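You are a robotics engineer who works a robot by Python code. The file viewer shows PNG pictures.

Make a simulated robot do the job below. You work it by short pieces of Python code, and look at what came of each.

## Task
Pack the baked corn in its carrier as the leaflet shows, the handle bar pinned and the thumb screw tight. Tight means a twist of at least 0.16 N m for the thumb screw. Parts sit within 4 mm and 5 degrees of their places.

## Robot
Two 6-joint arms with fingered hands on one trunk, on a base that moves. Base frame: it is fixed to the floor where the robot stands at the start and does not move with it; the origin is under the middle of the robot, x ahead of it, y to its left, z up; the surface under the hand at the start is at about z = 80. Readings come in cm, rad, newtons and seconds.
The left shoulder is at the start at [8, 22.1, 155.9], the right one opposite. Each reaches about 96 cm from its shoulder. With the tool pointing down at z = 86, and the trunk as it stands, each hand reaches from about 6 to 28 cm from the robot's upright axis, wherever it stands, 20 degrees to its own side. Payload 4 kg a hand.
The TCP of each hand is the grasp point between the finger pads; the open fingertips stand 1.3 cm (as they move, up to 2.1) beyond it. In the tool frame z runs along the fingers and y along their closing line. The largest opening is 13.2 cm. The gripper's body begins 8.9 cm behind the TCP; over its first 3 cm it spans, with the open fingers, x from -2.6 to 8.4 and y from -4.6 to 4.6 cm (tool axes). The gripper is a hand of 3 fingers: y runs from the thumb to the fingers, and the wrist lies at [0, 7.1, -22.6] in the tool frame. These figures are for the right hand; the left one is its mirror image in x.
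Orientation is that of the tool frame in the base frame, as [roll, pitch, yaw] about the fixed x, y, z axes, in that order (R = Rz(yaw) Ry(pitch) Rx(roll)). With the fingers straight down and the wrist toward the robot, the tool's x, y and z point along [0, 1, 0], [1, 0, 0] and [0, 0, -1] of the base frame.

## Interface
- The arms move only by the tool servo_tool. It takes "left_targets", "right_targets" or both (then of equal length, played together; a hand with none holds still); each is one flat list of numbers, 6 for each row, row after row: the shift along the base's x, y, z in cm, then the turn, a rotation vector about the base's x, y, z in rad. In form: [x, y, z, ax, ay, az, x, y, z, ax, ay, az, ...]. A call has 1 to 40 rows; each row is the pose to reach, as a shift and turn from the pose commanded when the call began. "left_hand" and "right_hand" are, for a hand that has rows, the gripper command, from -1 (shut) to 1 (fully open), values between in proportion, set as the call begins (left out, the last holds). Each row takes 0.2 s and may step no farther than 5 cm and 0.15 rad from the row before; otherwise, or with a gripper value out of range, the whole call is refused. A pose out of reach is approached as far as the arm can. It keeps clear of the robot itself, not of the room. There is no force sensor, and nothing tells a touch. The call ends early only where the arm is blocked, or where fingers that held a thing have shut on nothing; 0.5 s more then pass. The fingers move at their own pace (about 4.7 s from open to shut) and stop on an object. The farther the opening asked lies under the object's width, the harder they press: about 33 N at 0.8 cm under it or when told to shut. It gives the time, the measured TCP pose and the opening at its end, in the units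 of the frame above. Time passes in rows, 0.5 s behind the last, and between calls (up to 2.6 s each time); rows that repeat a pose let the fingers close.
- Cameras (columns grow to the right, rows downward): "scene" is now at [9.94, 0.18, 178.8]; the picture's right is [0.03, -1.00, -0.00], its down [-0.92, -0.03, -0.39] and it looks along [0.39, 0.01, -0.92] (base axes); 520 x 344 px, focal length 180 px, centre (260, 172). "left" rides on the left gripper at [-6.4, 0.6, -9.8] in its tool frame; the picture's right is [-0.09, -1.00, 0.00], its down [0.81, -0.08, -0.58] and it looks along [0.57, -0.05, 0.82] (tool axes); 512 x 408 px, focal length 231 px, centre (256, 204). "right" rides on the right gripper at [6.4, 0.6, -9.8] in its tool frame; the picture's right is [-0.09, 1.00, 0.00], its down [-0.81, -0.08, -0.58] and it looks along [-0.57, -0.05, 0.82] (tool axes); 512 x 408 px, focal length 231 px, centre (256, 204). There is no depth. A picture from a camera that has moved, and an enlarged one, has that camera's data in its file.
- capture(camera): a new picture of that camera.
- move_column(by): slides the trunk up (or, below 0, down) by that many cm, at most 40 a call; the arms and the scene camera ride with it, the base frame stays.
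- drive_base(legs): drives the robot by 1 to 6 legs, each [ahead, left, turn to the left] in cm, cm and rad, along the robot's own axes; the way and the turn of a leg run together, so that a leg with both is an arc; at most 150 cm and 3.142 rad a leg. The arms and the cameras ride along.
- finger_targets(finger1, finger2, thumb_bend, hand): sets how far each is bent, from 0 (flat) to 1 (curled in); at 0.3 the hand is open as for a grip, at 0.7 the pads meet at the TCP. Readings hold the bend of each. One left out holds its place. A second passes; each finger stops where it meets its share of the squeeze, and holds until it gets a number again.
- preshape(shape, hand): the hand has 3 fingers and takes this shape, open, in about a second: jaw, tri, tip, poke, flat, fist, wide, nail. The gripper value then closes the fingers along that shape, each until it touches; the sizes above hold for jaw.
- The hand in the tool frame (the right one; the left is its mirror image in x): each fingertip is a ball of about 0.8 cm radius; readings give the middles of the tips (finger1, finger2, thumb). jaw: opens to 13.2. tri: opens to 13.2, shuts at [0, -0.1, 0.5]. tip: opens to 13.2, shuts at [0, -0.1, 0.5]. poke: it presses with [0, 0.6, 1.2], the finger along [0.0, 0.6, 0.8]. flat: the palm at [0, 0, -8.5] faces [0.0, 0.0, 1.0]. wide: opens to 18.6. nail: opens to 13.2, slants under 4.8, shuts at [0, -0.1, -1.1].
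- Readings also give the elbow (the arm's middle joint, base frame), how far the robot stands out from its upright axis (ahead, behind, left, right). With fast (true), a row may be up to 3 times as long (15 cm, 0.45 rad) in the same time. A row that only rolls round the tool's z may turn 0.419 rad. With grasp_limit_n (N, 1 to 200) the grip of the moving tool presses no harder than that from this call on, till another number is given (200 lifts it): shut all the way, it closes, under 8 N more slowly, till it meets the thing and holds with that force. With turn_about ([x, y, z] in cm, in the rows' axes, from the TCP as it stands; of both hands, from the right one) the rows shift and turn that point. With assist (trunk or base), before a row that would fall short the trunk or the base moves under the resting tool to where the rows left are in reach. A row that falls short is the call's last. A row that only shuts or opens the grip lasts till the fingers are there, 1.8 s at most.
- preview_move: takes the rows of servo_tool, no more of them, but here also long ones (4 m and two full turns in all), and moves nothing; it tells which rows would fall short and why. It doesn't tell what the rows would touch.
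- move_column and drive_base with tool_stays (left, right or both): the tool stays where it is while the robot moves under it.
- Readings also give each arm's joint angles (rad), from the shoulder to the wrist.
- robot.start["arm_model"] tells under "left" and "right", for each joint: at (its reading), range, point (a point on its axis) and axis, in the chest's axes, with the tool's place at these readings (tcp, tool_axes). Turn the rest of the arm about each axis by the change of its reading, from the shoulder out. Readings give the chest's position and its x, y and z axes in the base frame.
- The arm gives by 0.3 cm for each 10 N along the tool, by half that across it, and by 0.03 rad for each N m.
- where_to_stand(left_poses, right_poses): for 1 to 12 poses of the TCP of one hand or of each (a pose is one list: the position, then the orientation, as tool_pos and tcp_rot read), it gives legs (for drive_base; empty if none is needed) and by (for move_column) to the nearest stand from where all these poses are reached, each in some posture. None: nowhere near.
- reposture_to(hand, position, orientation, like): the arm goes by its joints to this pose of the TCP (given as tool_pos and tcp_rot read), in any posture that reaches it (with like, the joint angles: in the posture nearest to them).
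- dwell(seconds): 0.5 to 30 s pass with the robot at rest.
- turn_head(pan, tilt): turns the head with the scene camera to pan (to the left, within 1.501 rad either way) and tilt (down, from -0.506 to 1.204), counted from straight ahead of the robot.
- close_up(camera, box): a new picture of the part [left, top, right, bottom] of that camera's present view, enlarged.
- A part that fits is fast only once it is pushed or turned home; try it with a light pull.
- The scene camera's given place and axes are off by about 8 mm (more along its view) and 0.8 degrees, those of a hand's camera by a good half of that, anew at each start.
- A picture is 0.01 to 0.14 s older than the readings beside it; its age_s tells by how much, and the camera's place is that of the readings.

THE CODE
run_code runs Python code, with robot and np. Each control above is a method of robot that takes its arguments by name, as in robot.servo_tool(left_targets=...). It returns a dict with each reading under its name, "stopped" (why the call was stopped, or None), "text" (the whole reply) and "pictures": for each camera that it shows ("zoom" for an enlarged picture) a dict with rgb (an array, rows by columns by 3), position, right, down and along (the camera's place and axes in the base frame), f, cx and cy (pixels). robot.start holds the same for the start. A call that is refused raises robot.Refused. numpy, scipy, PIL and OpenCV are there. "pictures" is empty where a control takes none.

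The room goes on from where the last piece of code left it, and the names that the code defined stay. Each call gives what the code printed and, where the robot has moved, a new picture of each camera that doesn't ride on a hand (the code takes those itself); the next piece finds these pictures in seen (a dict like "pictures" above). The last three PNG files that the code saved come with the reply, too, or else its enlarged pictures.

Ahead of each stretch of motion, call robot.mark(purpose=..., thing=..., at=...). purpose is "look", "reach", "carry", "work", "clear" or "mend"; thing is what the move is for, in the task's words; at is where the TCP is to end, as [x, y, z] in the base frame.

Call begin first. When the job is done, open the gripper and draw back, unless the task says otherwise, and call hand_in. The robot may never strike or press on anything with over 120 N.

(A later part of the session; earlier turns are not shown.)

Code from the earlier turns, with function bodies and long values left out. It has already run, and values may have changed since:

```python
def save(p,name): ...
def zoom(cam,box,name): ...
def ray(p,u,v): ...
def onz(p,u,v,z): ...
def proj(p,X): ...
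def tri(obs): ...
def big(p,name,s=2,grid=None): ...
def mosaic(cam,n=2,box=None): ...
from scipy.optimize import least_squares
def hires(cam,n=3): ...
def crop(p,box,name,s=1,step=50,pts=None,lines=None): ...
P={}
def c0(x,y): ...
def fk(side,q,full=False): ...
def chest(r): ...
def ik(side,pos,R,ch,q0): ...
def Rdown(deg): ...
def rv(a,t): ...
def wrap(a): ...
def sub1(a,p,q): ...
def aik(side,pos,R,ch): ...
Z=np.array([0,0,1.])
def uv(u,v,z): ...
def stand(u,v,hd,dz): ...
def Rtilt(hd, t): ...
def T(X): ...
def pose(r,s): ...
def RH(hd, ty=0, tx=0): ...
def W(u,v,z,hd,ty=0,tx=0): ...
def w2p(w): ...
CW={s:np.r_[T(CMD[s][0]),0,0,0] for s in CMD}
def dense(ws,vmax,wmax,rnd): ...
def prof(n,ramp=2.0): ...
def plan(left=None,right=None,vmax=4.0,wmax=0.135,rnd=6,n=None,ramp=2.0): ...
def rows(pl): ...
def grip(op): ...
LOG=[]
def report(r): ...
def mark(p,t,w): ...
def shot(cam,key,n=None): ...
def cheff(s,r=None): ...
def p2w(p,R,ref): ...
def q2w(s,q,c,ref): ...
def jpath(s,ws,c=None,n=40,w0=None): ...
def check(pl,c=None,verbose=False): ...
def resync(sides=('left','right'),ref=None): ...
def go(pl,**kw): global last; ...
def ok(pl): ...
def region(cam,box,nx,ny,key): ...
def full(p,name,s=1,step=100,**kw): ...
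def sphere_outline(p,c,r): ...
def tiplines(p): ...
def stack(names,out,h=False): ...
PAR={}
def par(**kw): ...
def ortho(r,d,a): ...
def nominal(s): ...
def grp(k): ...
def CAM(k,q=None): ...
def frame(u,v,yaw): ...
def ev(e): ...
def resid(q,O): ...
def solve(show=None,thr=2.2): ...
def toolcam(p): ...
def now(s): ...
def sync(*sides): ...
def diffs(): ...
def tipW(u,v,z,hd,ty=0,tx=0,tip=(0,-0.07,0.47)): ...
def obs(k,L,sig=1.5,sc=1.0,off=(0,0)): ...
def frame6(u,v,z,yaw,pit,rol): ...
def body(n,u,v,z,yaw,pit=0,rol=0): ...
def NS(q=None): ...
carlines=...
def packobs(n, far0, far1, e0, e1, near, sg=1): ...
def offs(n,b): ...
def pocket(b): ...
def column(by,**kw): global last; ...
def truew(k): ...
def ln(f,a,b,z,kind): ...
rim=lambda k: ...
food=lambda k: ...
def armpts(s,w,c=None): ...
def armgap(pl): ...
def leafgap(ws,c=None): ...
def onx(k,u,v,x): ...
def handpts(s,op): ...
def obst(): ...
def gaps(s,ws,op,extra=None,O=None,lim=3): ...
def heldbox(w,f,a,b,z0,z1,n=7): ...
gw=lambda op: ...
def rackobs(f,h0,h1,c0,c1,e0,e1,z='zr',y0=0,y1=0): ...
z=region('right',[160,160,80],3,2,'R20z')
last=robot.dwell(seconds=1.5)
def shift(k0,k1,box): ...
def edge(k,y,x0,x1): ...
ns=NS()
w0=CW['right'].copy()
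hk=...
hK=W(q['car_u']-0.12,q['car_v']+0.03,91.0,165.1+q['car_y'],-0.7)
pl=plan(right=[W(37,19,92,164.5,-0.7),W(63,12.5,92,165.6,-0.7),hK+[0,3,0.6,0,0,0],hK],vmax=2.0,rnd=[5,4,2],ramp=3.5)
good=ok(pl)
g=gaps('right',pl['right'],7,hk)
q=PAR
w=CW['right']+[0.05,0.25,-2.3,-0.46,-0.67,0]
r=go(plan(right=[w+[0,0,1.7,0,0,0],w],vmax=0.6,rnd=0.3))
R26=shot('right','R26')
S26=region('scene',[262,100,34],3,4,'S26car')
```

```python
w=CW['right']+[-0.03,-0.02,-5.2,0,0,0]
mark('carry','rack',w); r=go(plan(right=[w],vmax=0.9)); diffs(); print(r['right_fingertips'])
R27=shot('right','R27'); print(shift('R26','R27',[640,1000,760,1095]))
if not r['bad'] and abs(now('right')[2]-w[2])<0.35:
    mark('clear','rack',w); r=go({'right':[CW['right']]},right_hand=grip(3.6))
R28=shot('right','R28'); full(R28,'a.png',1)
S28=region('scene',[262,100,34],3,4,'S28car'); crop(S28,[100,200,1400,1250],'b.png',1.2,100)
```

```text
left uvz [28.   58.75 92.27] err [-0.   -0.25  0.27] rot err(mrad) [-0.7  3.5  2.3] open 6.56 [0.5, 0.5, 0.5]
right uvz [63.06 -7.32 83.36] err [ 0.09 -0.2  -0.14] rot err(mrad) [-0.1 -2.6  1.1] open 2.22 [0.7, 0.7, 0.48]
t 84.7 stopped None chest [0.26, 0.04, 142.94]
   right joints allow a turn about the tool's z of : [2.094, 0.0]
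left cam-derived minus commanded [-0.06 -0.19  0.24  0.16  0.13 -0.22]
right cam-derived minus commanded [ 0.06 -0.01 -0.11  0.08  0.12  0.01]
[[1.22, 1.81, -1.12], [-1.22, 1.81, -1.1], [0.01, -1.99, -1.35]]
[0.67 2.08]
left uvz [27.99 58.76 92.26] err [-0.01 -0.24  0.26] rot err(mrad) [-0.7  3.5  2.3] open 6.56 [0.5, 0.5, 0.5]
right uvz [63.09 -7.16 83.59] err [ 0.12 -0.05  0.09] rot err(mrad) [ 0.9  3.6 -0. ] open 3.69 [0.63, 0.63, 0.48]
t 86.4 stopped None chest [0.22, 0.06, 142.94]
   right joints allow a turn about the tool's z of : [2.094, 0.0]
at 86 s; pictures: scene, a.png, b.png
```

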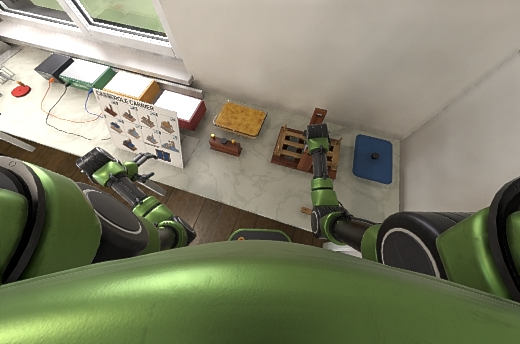

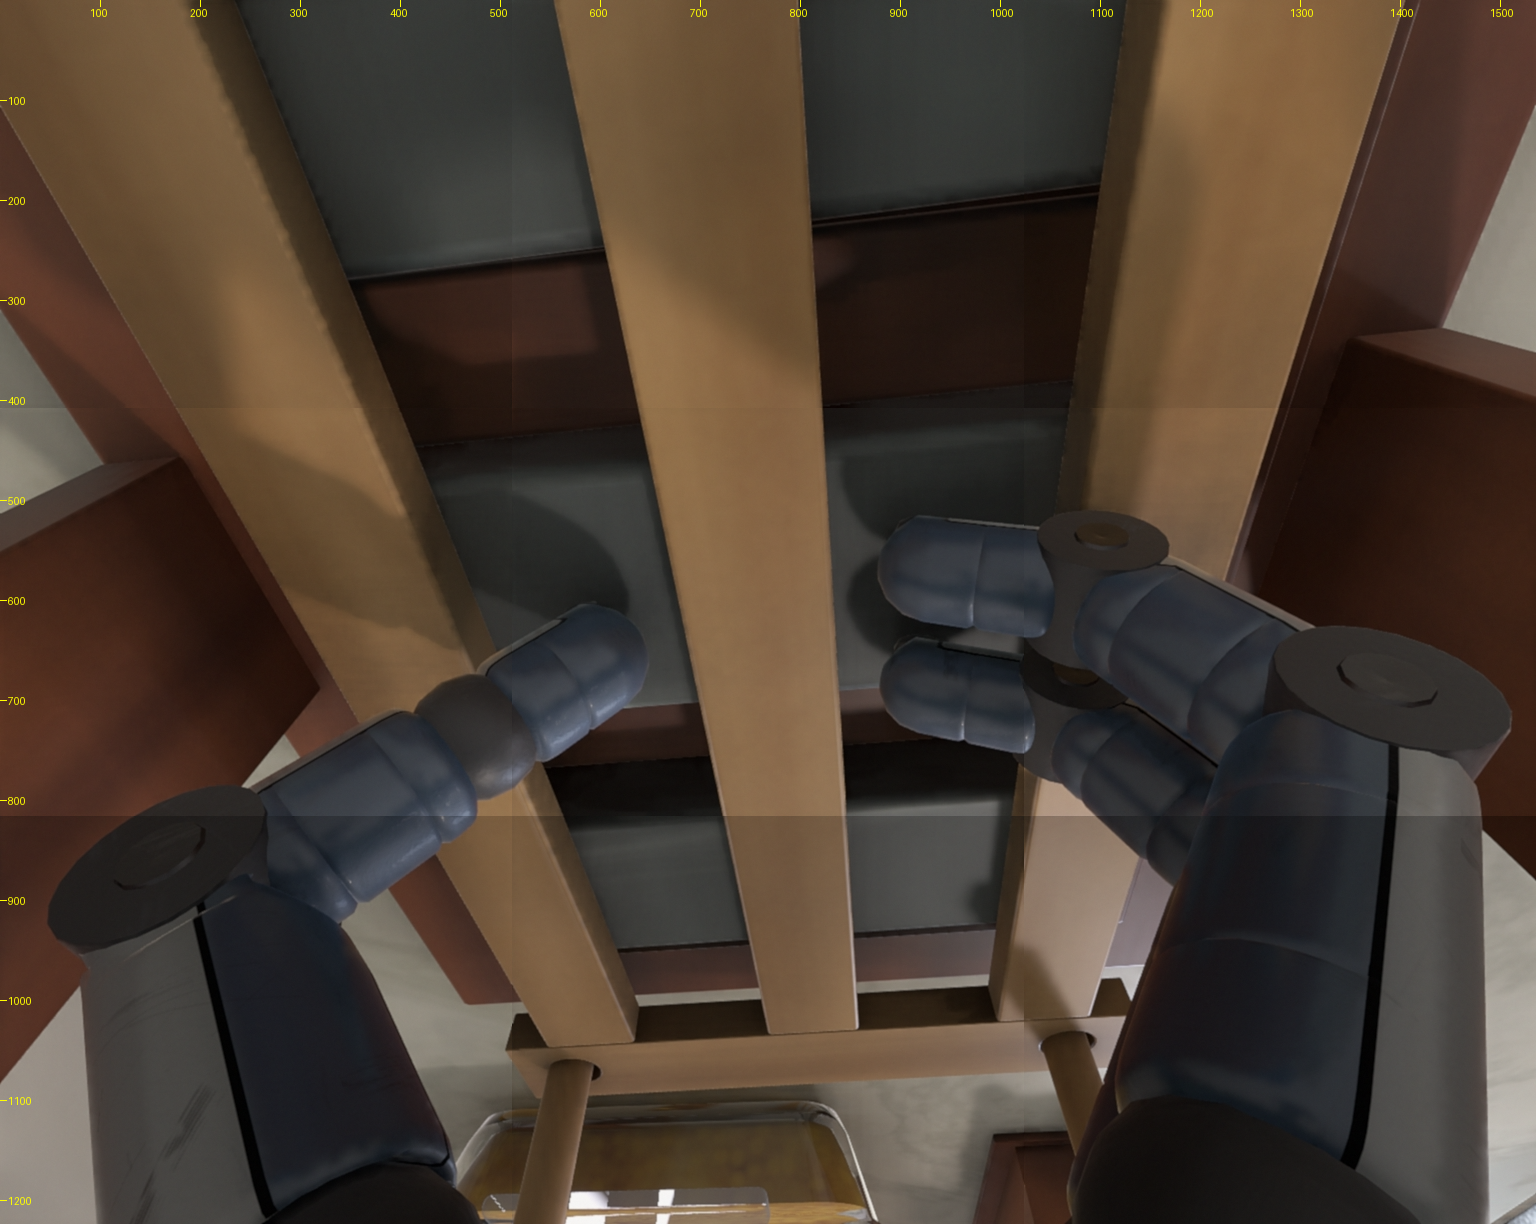

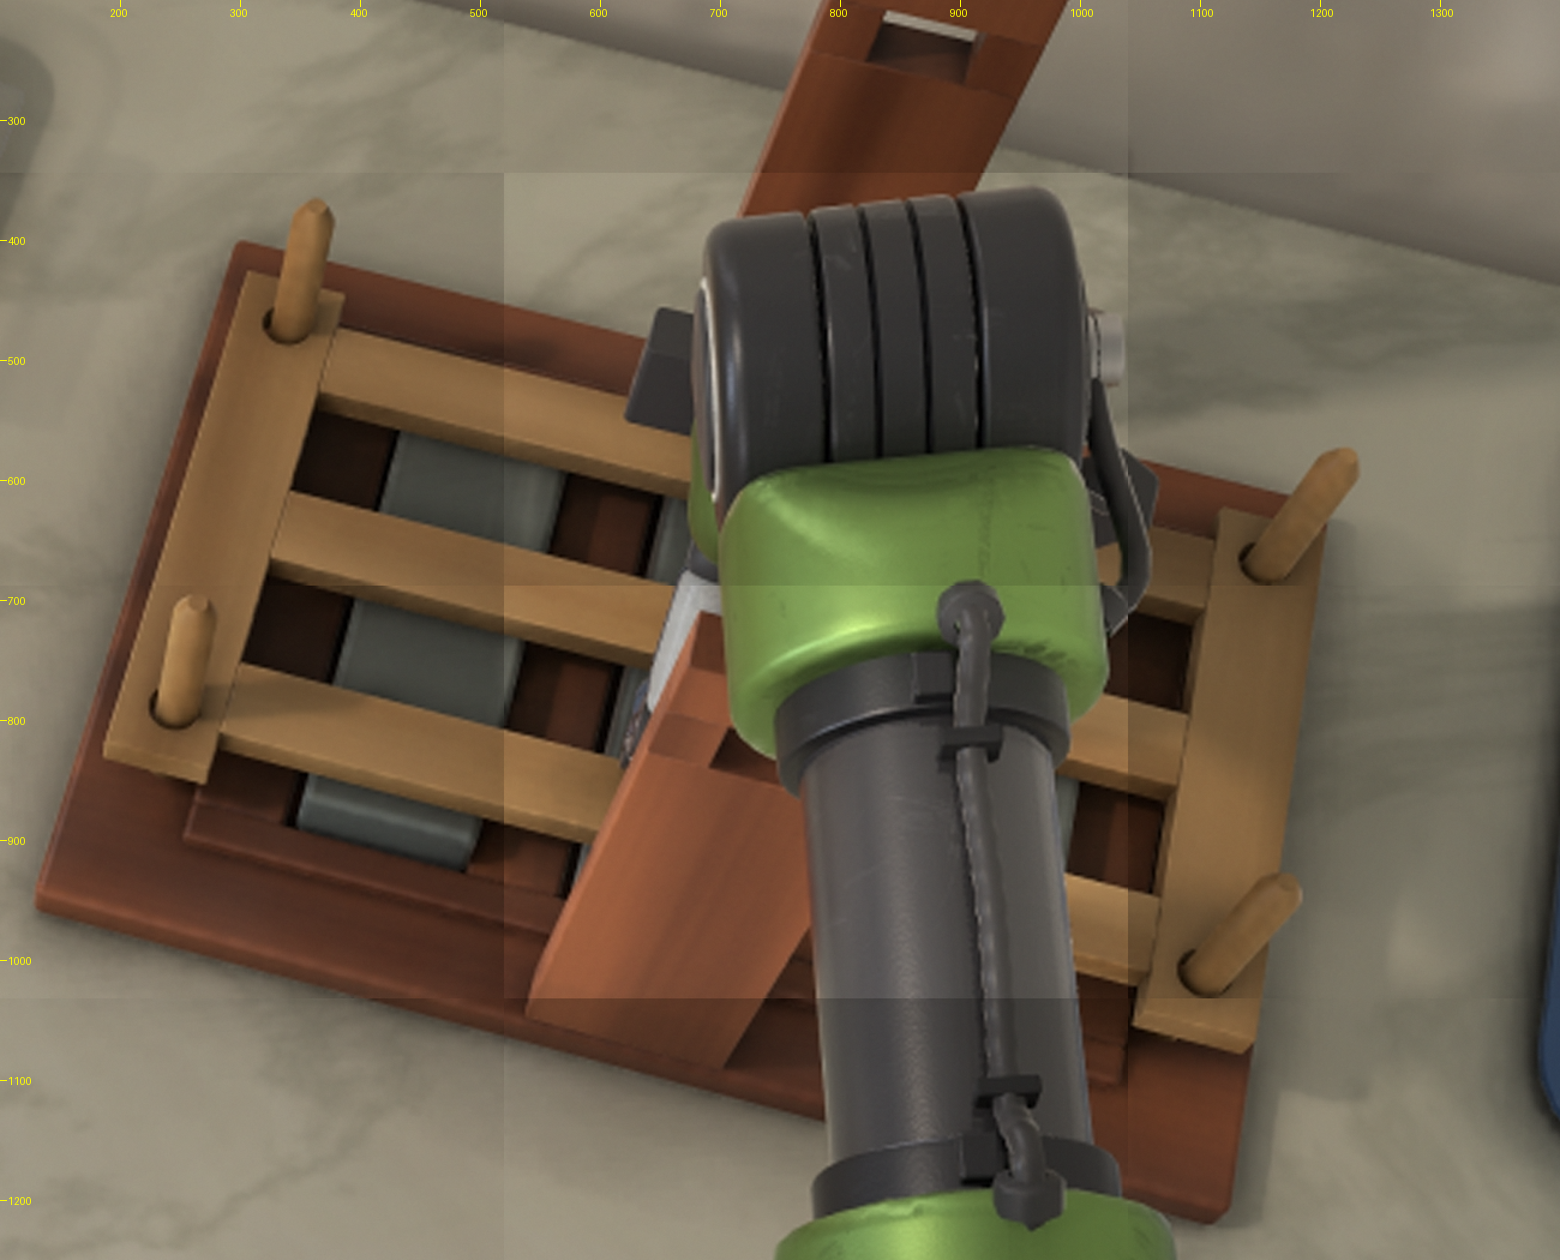

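```python
body('k28',63,-7.4,84.7,0.5)
obs('R28',[('k28(ra,rbi,0)',505,1051),('(k28(sl3,rbi,0),k28(sl3,-5,0))',0,105),('(k28(-sl3,rbi,0),k28(-sl3,-5,0))',1405,0),('(k28(sl1,rbi,0),k28(sl1,-5,0))',554,0),('(k28(-sl1,rbi,0),k28(-sl1,-5,0))',799,0),('k28(sl1,rbi,0)',768,1035),('k28(-sl1,rbi,0)',858,1030),
 ('car(A,-wb,zb)',104,464),('car(Ai,-wb,zb)',179,457),('car(Ai,wb,zb)',320,688),('car(-A,-wb,zb)',1443,328),('car(-Ai,-wb,zb)',1355,338),('car(A,B,zb)',467,1005),('(car(A,-wb,zb),car(A,-wb,90))',0,514),('(car(-Ai,wb,zb),car(-Ai,wb,90))',1535,879)],2)
obs('S28car',[('k28(ra,rb,0)',247,270),('k28(-ra,rb,0)',104,744),('k28(-ra,-rb,0)',1256,1040),('car(da,db,zd)',316,205),('car(-da,db,zd)',196,604),('car(da,-db,zd)',1346,457),('car(-da,-db,zd)',1287,883),('car(A,B,zb)',237,240)],1.5,1.2,(100,200))
solve(show=r'^(k28|R28|zb$|zp$|zt$|zr$)',thr=3.5)
z=region('right',[140,345,80],2,1,'R28z'); full(z,'/tmp/t0.bmp',1.5,50)
crop(P['R25'],[440,900,900,1224],'/tmp/t1.bmp',3.3,20)
stack(['/tmp/t0.bmp','/tmp/t1.bmp'],'a.png')
crop(P['L5'],[1300,0,1536,400],'b.png',2.5,20)
```

```text
rms 0.5849597850682523
  big R5 (pd(-pw,plen,-ph+.15),pd(-pw,-plen,-ph+.15)) [9.54 0.  ]
  big S16car car(Ai,-sw,s1) [7.83 1.46]
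zt=80.10(0.11); zb=81.50(0.11); zr=81.02(0.11); zp=82.36(0.12); k28_u=63.01(0.04); k28_v=-7.27(0.05); k28_z=84.65(0.11); k28_y=0.67(0.10); k28_p=-0.22(0.19); k28_r=0.04(0.15); R28_t0=0.07(0.05); R28_r0=-0.0009(0.0017); R28_t1=-0.10(0.04); R28_r1=0.0003(0.0016); R28_t2=-0.02(0.04); R28_r2=-0.0025(0.0013)
Traceback (most recent call last):
  File "code55", line 6, in <module>
    z=region('right',[140,345,80],2,1,'R28z'); full(z,'/tmp/t0.bmp',1.5,50)
  File "code17", line 4, in region
    t=[[robot.close_up(camera=cam,box=[x0+i*w,y0+j*h,x0+(i+1)*w,y0+(j+1)*h])['pictures']['zoom'] for i in range(nx)] for j in range(ny)]
        ~~~~~~~~~~~~~~^^^^^^^^^^^^^^^^^^^^^^^^^^^^^^^^^^^^^^^^^^^^^^^^^^^^^^
Refused: 408.75 is not a number from 0 to 408
at 86 s; pictures: none, as the robot has not moved
```

```python
z=region('right',[140,344,80],2,1,'R28z'); full(z,'/tmp/t0.bmp',1.5,50)
crop(P['R25'],[440,900,900,1224],'/tmp/t1.bmp',3.3,20)
stack(['/tmp/t0.bmp','/tmp/t1.bmp'],'a.png')
crop(P['L5'],[1300,0,1536,400],'b.png',2.5,20)
```

```text
at 86 s; pictures: a.png, b.png
```

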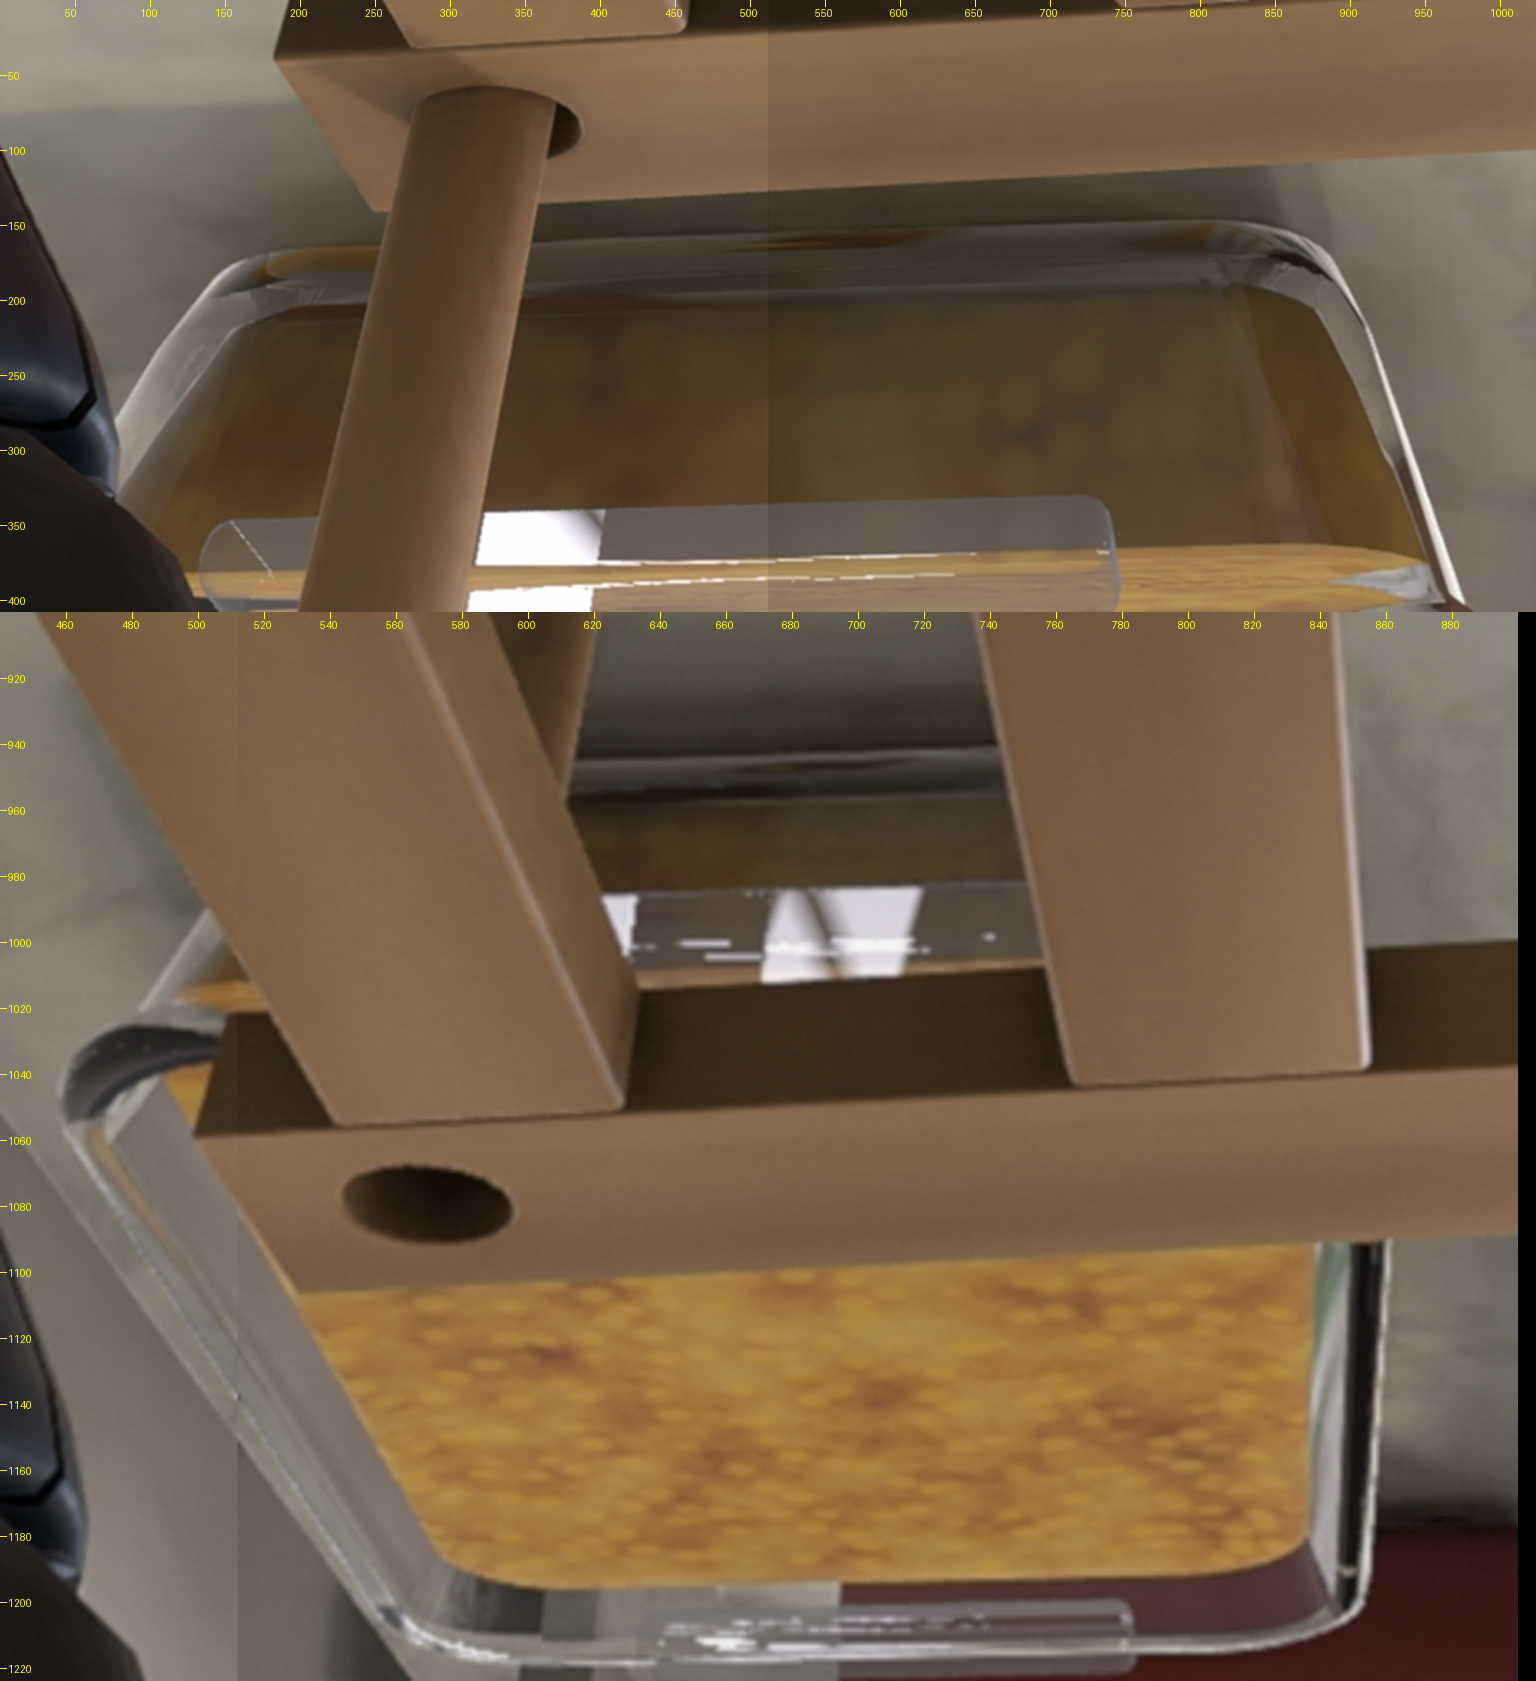

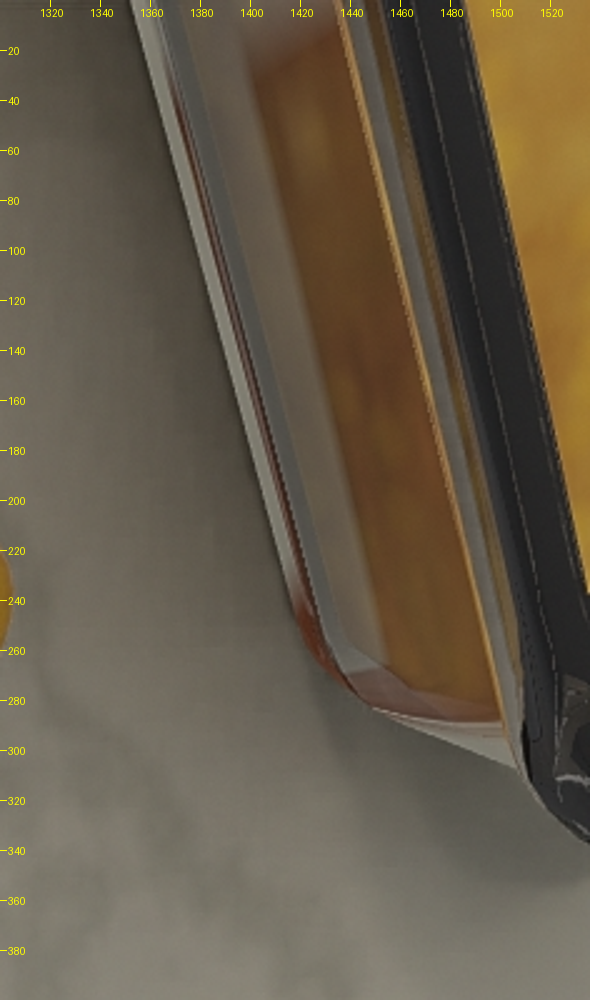

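```python
par(ztb=84.5,Tin=13.0,Bb=12.0,Ba=8.5)
Y=612
obs('R25',[(ln('dish','Da','(Db-.2)','zrim','L'),600,1666-Y),(ln('dish','Da','(Db-.2)','zrim','L'),1200,1652-Y),(food('L'),560,1589-Y),(food('L'),1200,1574-Y),(food('F'),298,1297-Y),(food('F'),430,1540-Y),(food('N'),1315,1245-Y),(food('N'),1310,1520-Y),
 (rim('F'),78,1145-Y),(rim('F'),375,1620-Y),(rim('N'),1391,1245-Y),(rim('N'),1368,1590-Y),(ln('dish','Ta','(Tb-.2)','ztab','L'),800,1679-Y),(ln('dish','Ta','(Tb-.2)','ztab','L'),1100,1672-Y),(ln('dish','Ta','Tin','ztb','L'),800,1607-Y),
 (ln('dish','Ta','(Tb-.1)','ztb','R'),610,893-Y),(ln('dish','Ta','(Tb-.1)','ztb','R'),1020,880-Y),(ln('dish','Ta','Bb','zt+.1','R'),580,759-Y),(ln('dish','Ta','Bb','zt+.1','R'),995,746-Y)],1.5,3.3,(440,900))
obs('R28z',[(ln('dish','Ta','(Tb-.1)','ztb','R'),260,519),(ln('dish','Ta','(Tb-.1)','ztb','R'),1070,496),(ln('dish','Ta','Bb','zt+.1','R'),300,249),(ln('dish','Ta','Bb','zt+.1','R'),1230,219)],3,1.5)
obs('L5',[(ln('dish','Ba','Bb','zt+.1','N'),131,0),(ln('dish','Ba','Bb','zt+.1','N'),295,600)],2,2.5,(1300,0))
obs('L0',[(ln('dish','Ta','Tin','ztb','L'),215,170)],2,2.4,(0,250))
solve(show=r'^(dish|D|T|F|z|B[ab])',thr=3.5)
for n,(u,v,x) in dict(np=(1388,679,2.27),nd=(1101,535,2.13),nt=(158,855,1.14),ntd=(476,737,0),np2=(1308,657,2.27),nd2=(1033,534,2.13),nt2=(204,832,1.14),ntd2=(515,735,0)).items(): print(n,T(onx('TR',u,v,x)) if False else onx('TR',u,v,x))
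```

```text
rms 0.5764253007322425
  big R5 (pd(-pw,plen,-ph+.15),pd(-pw,-plen,-ph+.15)) [9.61 0.  ]
  big S16car car(Ai,-sw,s1) [7.88 1.46]
zt=80.10(0.11); zb=81.50(0.11); zf=82.00(0.11); zu=100.54(0.11); zd=90.04(0.10); zr=81.02(0.11); zp=82.36(0.12); zk=86.26(0.12); zs=88.05(0.14); zpin=90.01(0.12); zknob=83.44(0.16); zbar=81.86(0.12); dish_u=70.95(0.06); dish_v=32.80(0.05); dish_y=-2.10(0.10); Da=9.98(0.04); Db=13.49(0.04); zrim=85.34(0.13); Ta=5.14(0.03); Tb=15.55(0.04); ztab=85.11(0.13); Fa=8.86(0.04); Fb=12.48(0.04); zfood=84.27(0.14); zred=87.84(0.28); ztb=84.40(0.12); Tin=13.27(0.09); Bb=11.59(0.15); Ba=7.99(0.09)
np [ 2.27  5.89 -5.3 ]
nd [ 2.13  4.62 -2.16]
nt [ 1.14 -6.31 -5.43]
ntd [-0.   -4.15 -2.8 ]
np2 [ 2.27  5.43 -4.93]
nd2 [ 2.13  3.81 -1.99]
nt2 [ 1.14 -5.98 -5.17]
ntd2 [ 0.   -3.57 -2.82]
at 86 s; pictures: none, as the robot has not moved
```

```python
c=CAM('TR')
def plane(p1,p2):
    o,d1=ray(c,*p1); _,d2=ray(c,*p2); n=np.cross(d1,d2); return o,n/np.linalg.norm(n)
for nm,(e1,e2) in dict(o72=(((143,935),(133,1223)),((385,905),(465,1180))),o45=(((197,905),(153,1223)),((408,925),(438,1180)))).items():
    o,n1=plane(*e1); _,n2=plane(*e2)
    for z in (-5.5,-7,-8.5):
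        s=least_squares(lambda x:[abs((np.array([0,x[0],z])-o)@n1)-x[1],abs((np.array([0,x[0],z])-o)@n2)-x[1]],[-4.5,1.2]); print(nm,z,s.x)
def intool(k,kw,u,v,x=0):
    p,R=w2p(truew(kw)); o,d=ray(CAM(k),u,v); o=R.T@(o-p); d=R.T@d; return o+d*(x-o[0])/d[0]
print('ring',intool('S14car','R14',976,475),'palm',intool('S14car','R14',964,540),intool('S14car','R14',935,600),'thumb knuckle',intool('S14car','R14',911,711,1.14),intool('S14car','R14',943,711,1.14),'finger',intool('S14car','R14',575,659,2.27),intool('S14car','R14',574,719,2.13))
```

```text
o72 -5.5 [-5.62  1.09]
o72 -7 [-4.53  1.08]
o72 -8.5 [-3.43  1.07]
o45 -5.5 [-5.2   0.99]
o45 -7 [-4.37  0.98]
o45 -8.5 [-3.53  0.96]
ring [  0.    -4.04 -14.71] palm [  0.    -4.65 -11.9 ] [ 0.   -4.76 -8.95] thumb knuckle [ 1.14 -5.51 -4.82] [ 1.14 -6.4  -5.21] finger [ 2.27  5.18 -4.77] [ 2.13  4.51 -1.41]
at 86 s; pictures: none, as the robot has not moved
```

```python
OPS=[0,3.8,7.2,13.2]
def digit(i,op):
    I=lambda a:np.interp(op,OPS,a)
    if i<2:
        x=(1.2,-1.2)[i]; K=np.array([[x,op/2+.78,.5,.8],[x,I([2.3,4,5.37,6.85]),I([-1.25,-1.4,-1.63,-1.93]),.92],[x,I([3.6,4.8,5.5,5.64]),I([-4.45,-4.7,-5.06,-5.14]),1.15],[x,3.2,-9.1,1.1]])
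    else: K=np.array([[0,-op/2-.9,.42,.88],[0,I([-2.2,-3.8,-5.2,-6.9]),I([-1.35,-1.5,-1.63,-1.8]),.98],[0,I([-4.2,-5.25,-5.82,-5.7]),I([-4.3,-4.7,-5.1,-5.04]),1.25],[0,-3.2,-9.1,1.15]])
    return np.array([a+(b-a)*t for a,b in zip(K[:-1],K[1:]) for t in (0,.25,.5,.75)])
def handpts(s,op):
    m=1 if s=='right' else -1
    L=[[0,y,z,r] for z,yy,r in ((-9.6,3.3,1.45),(-11.5,1.9,2.85)) for y in (yy,-yy)]+[[7*m,.6,-10.7,1.8],[4.5*m,.6,-11.5,1.5],[0,-3.5,-14.7,0.7]]
    L+=[np.array([0,0,-13.5,3.6])*(1-t)+t*np.array([0,7.1,-22.6,5.2]) for t in np.linspace(0,1,6)]
    return np.vstack([digit(i,op) for i in range(3)]+[np.array(L,float)])
def dishsdf(X,D=None):
    q=PAR; D=D or (q['dish_u'],q['dish_v'],q['dish_y'],0)
    Y=(T(X)-[D[0],D[1],D[3]])@rv(Z,np.radians(D[2])); a,b,z=np.abs(Y[:,0]),np.abs(Y[:,1]),Y[:,2]
    qq=np.c_[a-7,b-10.5]; rad=np.linalg.norm(np.maximum(qq,0),axis=1)+np.minimum(qq.max(1),0)+10.5
    p=np.c_[rad,z]; A_=np.array([11.35,80.5]); B_=np.array([13.17,85.02]); t=np.clip((p-A_)@(B_-A_)/((B_-A_)@(B_-A_)),0,1)
    d1=np.linalg.norm(p-A_-t[:,None]*(B_-A_),axis=1)-0.32
    dd=np.c_[a-5.14,np.abs(b-14.375)-1.175,np.abs(z-84.755)-0.355]; d2=np.linalg.norm(np.maximum(dd,0),axis=1)+np.minimum(dd.max(1),0)
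    d3=np.maximum(z-84.27,rad-12.4)
    return np.minimum(np.minimum(d1,d2),d3),Y
def gripW(s,b0,z0,psi,tx,a0=0,ty=0):
    q=PAR; m=1 if s=='left' else -1
    X=T(NS()['dish'](a0,m*b0,z0)); return tipW(*X,-15+q['dish_y']-m*(90-psi),ty,tx,tip=(0,-0.06,0.46))
def touch(s,w,verbose=True):
    p,R=w2p(w); out=[]
    for i in range(3):
        for op in np.arange(8,-2,-0.02):
            H=digit(i,op) if op>=0 else digit(i,0)+[0,op/2*(1 if i<2 else -1),0,0]
            d,Y=dishsdf(p+H[:,:3]@R.T); g=d-H[:,3]
            if g.min()<-0.08: break
        out.append((round(op,2),int(g.argmin()),np.round(Y[0],2)))
    return out
for psi,tx,ty in ((0,38,0),(25,40,0),(25,45,0),(35,45,0),(35,52,0)):
    for b0,z0 in ((13.5,84.55),(13.7,84.7),(13.9,84.8)):
        w=gripW('left',b0,z0,psi,tx,0,ty); print(psi,tx,b0,z0,touch('left',w))
    w=gripW('left',13.7,84.7,psi,tx); O={k:v for k,v in obst().items() if k in('red','dow_farL','dow_nearL','table','base','pinL')}; O['rack']=((63,-7.3,0.6),[-8.4,8.4],[-16,16],[80,84.7])
    gaps('left',[w],6.5,O=O); gaps('right',[gripW('right',13.7,84.7,psi,tx)],6.5,O=O)
```

```text
0 38 13.5 84.55 [(np.float64(1.44), 0, array([ 1.2 , 12.25, 85.48])), (np.float64(1.44), 0, array([-1.2 , 12.25, 85.48])), (np.float64(2.26), 2, array([-0.  , 15.08, 83.37]))]
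0 38 13.7 84.7 [(np.float64(1.62), 0, array([ 1.2 , 12.38, 85.68])), (np.float64(1.62), 0, array([-1.2 , 12.38, 85.68])), (np.float64(2.5), 1, array([ 0.  , 15.37, 83.44]))]
0 38 13.9 84.8 [(np.float64(1.76), 0, array([ 1.2 , 12.52, 85.83])), (np.float64(1.76), 0, array([-1.2 , 12.52, 85.83])), (np.float64(2.46), 1, array([ 0.  , 15.56, 83.56]))]
left gaps {'red': (0.43, 1, [0.0, -4.5, -7.1]), 'table': (1.29, 1, [0.0, -4.2, 0.4])}
right gaps {'dow_farL': (1.14, 1, [0.0, -1.9, -11.5]), 'table': (1.29, 1, [0.0, -4.2, 0.4]), 'rack': (1.41, 1, [0.0, -5.7, -5.0])}
25 40 13.5 84.55 [(np.float64(2.46), 0, array([ 1.77, 12.55, 85.85])), (np.float64(0.66), 0, array([-0.7 , 12.16, 85.27])), (np.float64(2.42), 2, array([-0.67, 14.95, 83.26]))]
25 40 13.7 84.7 [(np.float64(2.38), 0, array([ 1.76, 12.77, 85.97])), (np.float64(0.94), 0, array([-0.65, 12.26, 85.51])), (np.float64(2.48), 2, array([-0.68, 15.17, 83.39]))]
25 40 13.9 84.8 [(np.float64(2.28), 0, array([ 1.74, 13.01, 86.04])), (np.float64(1.18), 0, array([-0.61, 12.38, 85.69])), (np.float64(2.58), 1, array([-0.7 , 15.4 , 83.46]))]
left gaps {'red': (0.95, 1, [0.0, -3.8, -8.1]), 'table': (1.18, 1, [0.0, -4.2, 0.4])}
right gaps {'dow_farL': (2.34, 1, [0.0, -1.9, -11.5]), 'table': (1.18, 1, [0.0, -4.2, 0.4]), 'rack': (2.18, 1, [0.0, -5.7, -5.0])}
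25 45 13.5 84.55 [(np.float64(2.34), 0, array([ 1.7 , 12.69, 85.94])), (np.float64(0.72), 0, array([-0.72, 12.2 , 85.37])), (np.float64(1.9), 2, array([-0.55, 14.67, 83.31]))]
25 45 13.7 84.7 [(np.float64(2.16), 0, array([ 1.67, 12.95, 86.03])), (np.float64(0.96), 0, array([-0.68, 12.32, 85.61])), (np.float64(2.14), 2, array([-0.58, 14.95, 83.38]))]
25 45 13.9 84.8 [(np.float64(1.96), 0, array([ 1.64, 13.22, 86.06])), (np.float64(1.16), 0, array([-0.65, 12.46, 85.78])), (np.float64(2.2), 1, array([-0.59, 15.17, 83.46]))]
left gaps {'red': (0.32, 1, [0.0, -3.3, -9.6]), 'table': (0.92, 1, [0.0, -4.2, 0.4])}
right gaps {'dow_farL': (1.78, 1, [0.0, -1.9, -11.5]), 'base': (2.74, 1, [0.0, -5.7, -5.0]), 'table': (0.92, 1, [0.0, -4.2, 0.4]), 'rack': (2.07, 1, [0.0, -5.1, -6.0])}
35 45 13.5 84.55 [(np.float64(2.58), 0, array([ 1.86, 12.93, 86.03])), (np.float64(0.48), 0, array([-0.53, 12.16, 85.29])), (np.float64(2.14), 3, array([-0.79, 14.63, 83.23]))]
35 45 13.7 84.7 [(np.float64(2.24), 0, array([ 1.79, 13.23, 86.06])), (np.float64(0.78), 0, array([-0.47, 12.28, 85.54])), (np.float64(2.32), 2, array([-0.83, 14.88, 83.31]))]
35 45 13.9 84.8 [(np.float64(1.72), 0, array([ 1.69, 13.58, 85.97])), (np.float64(1.0), 0, array([-0.42, 12.41, 85.72])), (np.float64(2.38), 2, array([-0.84, 15.1 , 83.39]))]
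left gaps {'red': (0.85, 1, [0.0, -3.3, -9.6]), 'table': (0.92, 1, [0.0, -4.2, 0.4])}
right gaps {'table': (0.92, 1, [0.0, -4.2, 0.4]), 'rack': (2.8, 1, [0.0, -5.1, -6.0])}
35 52 13.5 84.55 [(np.float64(2.2), 0, array([ 1.69, 13.18, 86.05])), (np.float64(0.58), 0, array([-0.57, 12.22, 85.42])), (np.float64(1.3), 3, array([-0.54, 14.28, 83.4 ]))]
35 52 13.7 84.7 [(np.float64(1.68), 0, array([ 1.59, 13.52, 86.  ])), (np.float64(0.82), 0, array([-0.52, 12.36, 85.66])), (np.float64(1.58), 3, array([-0.59, 14.55, 83.44]))]
35 52 13.9 84.8 [(np.float64(0.98), 0, array([ 1.47, 13.89, 85.82])), (np.float64(0.98), 0, array([-0.5 , 12.52, 85.82])), (np.float64(1.8), 2, array([-0.63, 14.8 , 83.45]))]
left gaps {'red': (-0.2, 1, [0.0, -1.9, -11.5]), 'table': (0.58, 1, [0.0, -4.2, 0.4])}
right gaps {'base': (2.7, 1, [0.0, -5.7, -5.0]), 'table': (0.58, 1, [0.0, -4.2, 0.4]), 'rack': (2.49, 1, [0.0, -4.5, -7.1])}
at 86 s; pictures: none, as the robot has not moved
```

```python
for b0,z0 in ((13.5,84.45),(13.55,84.5),(13.6,84.5),(13.65,84.55)):
    w=gripW('left',b0,z0,0,41); print(b0,z0,touch('left',w)); gaps('left',[w],6.5,O=O); gaps('right',[gripW('right',b0,z0,0,41)],6.5,O=O)
gL=gripW('left',13.55,84.5,0,41); gR=gripW('right',13.55,84.5,0,41); print(gL,gR)
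q=PAR
def moved(w,c0,c1):
    # rigid planar move of a pose from frame c0=(u,v,z,yaw) to c1
    a=np.radians(c1[3]-c0[3]); d=rv(Z,a)@(w[:3]-np.array(c0[:3])); return np.r_[np.array(c1[:3])+d,w[3]+c1[3]-c0[3],w[4:]]
D0=np.array([q['dish_u'],q['dish_v'],80.1,q['dish_y']]); D1=np.array([q['car_u'],q['car_v'],84.65,q['car_y']])
for sd in [(7,4,-15,-20),(8,6,-15,-18),(9,6,-15,-16),(10,7,-15,-13),(11,7,-15,-13),(12,6,-15,-13),(10,3,-10,-13)]:
    c=stand(*sd); c=(c[0]+[0.4,0,-0.1],c[1]); f=lambda s,w:'m%.2f r%.1f'%aik(s,*w2p(w),c)[0][1:]
    print(sd,'pick',f('left',gL),f('right',gR),'leaf',leafgap([gL,gL+[0,0,5,0,0,0]],c),'| side',[f(s,moved(w,D0,D1+[0,20,7,0])) for s,w in (('left',gL),('right',gR))],'| over',[f(s,moved(w,D0,D1+[0,0,7,0])) for s,w in (('left',gL),('right',gR))],'| high',[f(s,moved(w,D0,D1+[0,0,13,0])) for s,w in (('left',gL),('right',gR))],
      '| lid',f('right',W(69.6,-41.9,83.3,45)),f('right',W(69.6,-41.9,90,45)),f('right',W(63,-7.4,104.5,135)),f('right',W(63,-7.4,93,135)))
```

```text
13.5 84.45 [(np.float64(1.58), 0, array([ 1.2 , 12.24, 85.49])), (np.float64(1.58), 0, array([-1.2 , 12.24, 85.49])), (np.float64(1.88), 2, array([ 0.  , 14.87, 83.31]))]
left gaps {'red': (0.33, 1, [0.0, -3.8, -8.1]), 'table': (0.88, 1, [0.0, -4.2, 0.4])}
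right gaps {'dow_farL': (0.47, 1, [0.0, -1.9, -11.5]), 'base': (2.61, 1, [0.0, -5.7, -5.0]), 'table': (0.88, 1, [0.0, -4.2, 0.4]), 'rack': (1.44, 1, [0.0, -5.7, -5.0])}
13.55 84.5 [(np.float64(1.62), 0, array([ 1.2 , 12.28, 85.55])), (np.float64(1.62), 0, array([-1.2 , 12.28, 85.55])), (np.float64(1.92), 2, array([ 0.  , 14.93, 83.35]))]
left gaps {'red': (0.29, 1, [0.0, -3.8, -8.1]), 'table': (0.93, 1, [0.0, -4.2, 0.4])}
right gaps {'dow_farL': (0.47, 1, [0.0, -1.9, -11.5]), 'base': (2.63, 1, [0.0, -5.7, -5.0]), 'table': (0.93, 1, [0.0, -4.2, 0.4]), 'rack': (1.4, 1, [0.0, -5.7, -5.0])}
13.6 84.5 [(np.float64(1.7), 0, array([ 1.2 , 12.3 , 85.58])), (np.float64(1.7), 0, array([-1.2 , 12.3 , 85.58])), (np.float64(1.86), 2, array([ 0.  , 14.96, 83.37]))]
left gaps {'red': (0.25, 1, [0.0, -3.8, -8.1]), 'table': (0.93, 1, [0.0, -4.2, 0.4])}
right gaps {'dow_farL': (0.43, 1, [0.0, -1.9, -11.5]), 'base': (2.6, 1, [0.0, -5.7, -5.0]), 'table': (0.93, 1, [0.0, -4.2, 0.4]), 'rack': (1.35, 1, [0.0, -5.7, -5.0])}
13.65 84.55 [(np.float64(1.72), 0, array([ 1.2 , 12.34, 85.64])), (np.float64(1.72), 0, array([-1.2 , 12.34, 85.64])), (np.float64(1.9), 2, array([-0.  , 15.03, 83.41]))]
left gaps {'red': (0.21, 1, [0.0, -3.8, -8.1]), 'table': (0.98, 1, [0.0, -4.2, 0.4])}
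right gaps {'dow_farL': (0.43, 1, [0.0, -1.9, -11.5]), 'base': (2.63, 1, [0.0, -5.7, -5.0]), 'table': (0.98, 1, [0.0, -4.2, 0.4]), 'rack': (1.3, 1, [0.0, -5.7, -5.0])}
[  71.46   46.6    84.89 -107.1     0.     41.  ] [70.44 19.   84.89 72.9   0.   41.  ]
(7, 4, -15, -20) pick m0.51 r1.9 m0.42 r4.2 leaf [1.3 2.1] | side ['m-0.14 r20.5', 'm-0.14 r20.5'] | over ['m-0.13 r20.4', 'm-0.13 r19.5'] | high ['m-0.29 r22.1', 'm-0.28 r21.2'] | lid m0.27 r4.6 m0.12 r7.3 m0.12 r27.4 m0.38 r23.8
(8, 6, -15, -18) pick m0.50 r2.6 m0.43 r4.9 leaf [0.9 1.7] | side ['m-0.11 r21.0', 'm-0.10 r20.9'] | over ['m-0.09 r20.1', 'm-0.09 r19.1'] | high ['m-0.24 r22.1', 'm-0.24 r21.1'] | lid m0.34 r4.0 m0.18 r6.9 m0.16 r28.5 m0.44 r24.3
(9, 6, -15, -16) pick m0.54 r2.5 m0.47 r4.7 leaf [1.5 2.4] | side ['m-0.07 r21.1', 'm-0.06 r21.0'] | over ['m-0.05 r20.2', 'm-0.05 r19.2'] | high ['m-0.21 r22.4', 'm-0.20 r21.4'] | lid m0.37 r3.9 m0.21 r6.9 m0.19 r28.8 m0.48 r24.2
(10, 7, -15, -13) pick m0.61 r2.1 m0.54 r4.3 leaf [2.5 3.2] | side ['m0.00 r20.7', 'm0.01 r20.6'] | over ['m0.03 r19.5', 'm0.03 r18.5'] | high ['m-0.14 r22.0', 'm-0.13 r21.0'] | lid m0.46 r2.8 m0.28 r6.2 m0.26 r29.0 m0.55 r23.6
(11, 7, -15, -13) pick m0.57 r2.9 m0.51 r5.1 leaf [2.  2.9] | side ['m-0.01 r21.6', 'm-0.00 r21.5'] | over ['m0.02 r20.3', 'm0.02 r19.3'] | high ['m-0.15 r22.9', 'm-0.14 r21.9'] | lid m0.44 r3.6 m0.27 r7.0 m0.25 r29.9 m0.54 r24.4
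(12, 6, -15, -13) pick m0.56 r3.3 m0.50 r5.4 leaf [2.2 3. ] | side ['m-0.01 r22.3', 'm-0.01 r22.3'] | over ['m0.00 r21.4', 'm0.00 r20.4'] | high ['m-0.16 r24.1', 'm-0.16 r23.0'] | lid m0.40 r4.7 m0.24 r8.1 m0.23 r30.5 m0.53 r24.9
(10, 3, -10, -13) pick m0.18 r-0.7 m0.53 r4.5 leaf [6.6 5.9] | side ['m0.03 r18.5', 'm-0.00 r21.9'] | over ['m0.04 r18.5', 'm-0.00 r20.9'] | high ['m-0.12 r21.0', 'm-0.17 r23.6'] | lid m0.36 r5.2 m0.20 r8.7 m0.22 r29.7 m0.51 r24.2
at 86 s; pictures: none, as the robot has not moved
```

```python
aL=W(62,42,94,-100,0,38); aR=W(69.5,18,94,73,0,38)
pl=plan(left=jpath('left',[W(33,44,94,-55,0,48),W(48,38,96.5,-85,0,42),aL]),right=[CW['right']+[0,0.5,10,0,0,0],W(65,6,95.5,125,0,14),aR],vmax=3.6,wmax=0.125,rnd={'left':1,'right':[4,7]})
good=ok(pl); g1=gaps('right',pl['right'],7); g2=gaps('left',pl['left'],6.6); print(armgap(pl).min(),leafgap(pl['left']))
for t in (0.3,0.6,1):
    c=stand(10*t,5.5*t,-15*t,-13); print([np.round(aik(s,*w2p(w),c)[0][1:],2) for s,w in (('left',aL),('right',aR))],leafgap([aL],c))
print(pl['left'])
```

```text
left 19 rows; min margin 0.04 min reach 2.0 max dq 0.20 end q [ 0.16  0.86  0.    0.68 -0.03 -1.53 -1.91]
right 19 rows; min margin 0.16 min reach 4.1 max dq 0.13 end q [-0.22  0.75  0.    0.89 -0.03 -1.65 -1.06]
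right gaps {'up_near': (1.17, 1, [0.0, 5.7, -20.8]), 'base': (0.96, 1, [-1.2, 4.3, 0.5]), 'table': (2.42, 1, [-1.2, 4.3, 0.5]), 'up_far': (2.51, 6, [0.0, -5.8, -5.1]), 'dow_farL': (1.75, 14, [0.0, -4.4, 0.4])}
left gaps {}
18.7 [ 9.1  8.5  7.9  7.4  7.   7.   7.2  7.2  6.7  6.   5.   3.7  1.9 -0.1  0.1  2.1  3.6  4.5  4.9]
[array([0.32, 6.28]), array([0.32, 5.22])] [4.9]
[array([ 0.21, 10.71]), array([0.28, 6.66])] [4.7]
[array([ 0.12, 16.34]), array([0.23, 8.58])] [4.]
[[  28.27   58.31   92.08  -21.46    0.09   42.31]
 [  29.06   56.24   92.32  -25.86    0.35   43.25]
 [  29.99   53.59   92.69  -31.73    0.53   44.48]
 [  30.8    51.03   93.09  -37.61    0.54   45.67]
 [  31.52   48.56   93.49  -43.52    0.4    46.73]
 [  32.23   46.17   93.83  -49.45    0.18   47.59]
 [  33.1    43.85   94.    -55.43   -0.01   47.97]
 [  34.57   41.95   94.07  -61.4    -0.2    47.63]
 [  36.8    40.58   94.26  -67.33   -0.48   46.74]
 [  39.59   39.56   94.64  -72.86   -0.73   45.5 ]
 [  42.45   38.78   95.16  -77.48   -0.83   44.23]
 [  45.32   38.17   95.82  -81.53   -0.68   43.  ]
 [  48.23   38.04   96.55  -85.29    0.11   41.94]
 [  51.16   38.61   96.94  -88.64    1.01   41.12]
 [  54.09   39.31   96.92  -91.56    1.19   40.3 ]
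 [  56.96   40.11   96.5   -94.3     0.94   39.45]
 [  59.69   41.     95.62  -97.05    0.48   38.62]
 [  61.5    41.74   94.5   -99.24    0.1    38.11]
 [  62.     42.     94.   -100.      0.     38.  ]]
at 86 s; pictures: scene
```

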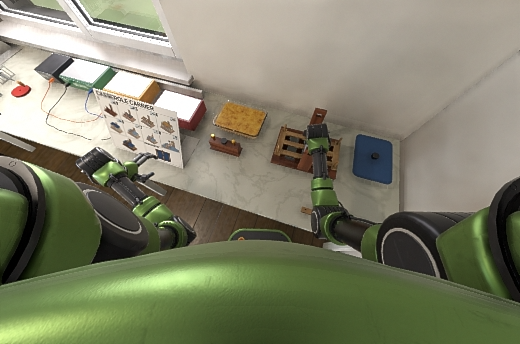

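```python
pl=plan(left=jpath('left',[W(33,43,94,-55,0,48),W(49,33.5,97,-87,0,42),aL]),right=[CW['right']+[0,0.5,10,0,0,0],W(65,6,95.8,125,0,14),aR],vmax=3.6,wmax=0.125,rnd={'left':1,'right':[4,7]})
good=ok(pl); g1=gaps('right',pl['right'],7); g2=gaps('left',pl['left'],6.6); lg=leafgap(pl['left']); print(armgap(pl).min(),lg)
def base_now():
    x,y,h=last['robot x, y, heading']; return np.array([x,y,h])
def drive(u,v,hd,stays=None):
    global last
    b=base_now(); t=uv(u,v,0)[:2]-b[:2]; th=np.radians(hd)-b[2]
    k=1 if abs(th)<1e-6 else (th/2)/np.sin(th/2); leg=k*(rv(Z,-(b[2]+th/2))[:2,:2]@t)
    kw={'tool_stays':stays} if stays else {}
    print('leg',leg,th); r=robot.drive_base(legs=[[float(leg[0]),float(leg[1]),float(th)]],**kw); last=r; LOG.append(r)
    b2=base_now(); print('base',T(np.r_[b2[:2],0]),np.degrees(b2[2]))
    for s in CW:
        if stays not in (s,'both'): CW[s]=moved(CW[s],np.r_[T(np.r_[b[:2],0]),np.degrees(b[2])],np.r_[T(np.r_[b2[:2],0]),np.degrees(b2[2])])
    report(r)
    for k in r:
        if k not in robot.start: print('  ',k,':',r[k])
    return r
if good and lg.min()>2:
    mark('reach','dish of baked corn',gR); r=go(pl)
    if not r['bad']:
        drive(10,5.5,-15,'both'); diffs()
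        last=robot.preshape(shape='jaw',hand='right')
        L30=shot('left','L30'); R30=shot('right','R30'); S30=shot('scene','S30')
        full(CAM('L30'),'a.png'); full(CAM('R30'),'b.png',lines=carlines()); crop(CAM('S30'),[400,300,1600,1000],'c.png',1.3,50,lines=carlines())
```

```text
left 19 rows; min margin 0.02 min reach 2.0 max dq 0.22 end q [ 0.16  0.86  0.    0.68 -0.03 -1.53 -1.91]
right 19 rows; min margin 0.16 min reach 4.1 max dq 0.13 end q [-0.22  0.75  0.    0.89 -0.03 -1.65 -1.06]
right gaps {'up_near': (1.17, 1, [0.0, 5.7, -20.8]), 'base': (0.96, 1, [-1.2, 4.3, 0.5]), 'table': (2.42, 1, [-1.2, 4.3, 0.5]), 'up_far': (2.51, 6, [0.0, -5.8, -5.1]), 'dow_farL': (1.89, 14, [0.0, -4.4, 0.4])}
left gaps {}
18.7 [9.1 8.5 7.8 7.3 7.1 7.5 7.9 8.1 8.2 7.9 7.2 6.4 5.  3.1 2.4 3.1 4.4 4.6 4.9]
left uvz [61.83 41.83 94.08] err [-0.17 -0.17  0.08] rot err(mrad) [ 3.8 -1.7  2.5] open 6.56 [0.5, 0.5, 0.5]
right uvz [69.64 18.   93.87] err [ 0.14 -0.   -0.13] rot err(mrad) [ 3.4 -0.1 -1.9] open 3.59 [0.63, 0.63, 0.48]
t 90.9 stopped None chest [0.51, 0.07, 142.9]
   left joints allow a turn about the tool's z of : [1.047, -0.175]
   right joints allow a turn about the tool's z of : [0.698, -1.92]
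leg [10.48  4.5 ] -0.2597993877991494
base [9.85 5.91 0.  ] -14.725015334862157
left uvz [61.59 41.83 94.13] err [-0.41 -0.17  0.13] rot err(mrad) [ 3.8 -1.7  3.5] open 6.56 [0.5, 0.5, 0.5]
right uvz [69.66 17.99 93.88] err [ 0.16 -0.01 -0.12] rot err(mrad) [-2.7 -2.9  3.1] open 3.59 [0.63, 0.63, 0.48]
t 93.9 stopped None chest [11.29, 2.92, 142.88]
left cam-derived minus commanded [-0.29 -0.18  0.07  0.3   0.02 -0.23]
right cam-derived minus commanded [ 0.11  0.01 -0.01  0.02  0.19 -0.23]
at 95 s; pictures: scene, a.png, b.png, c.png
```

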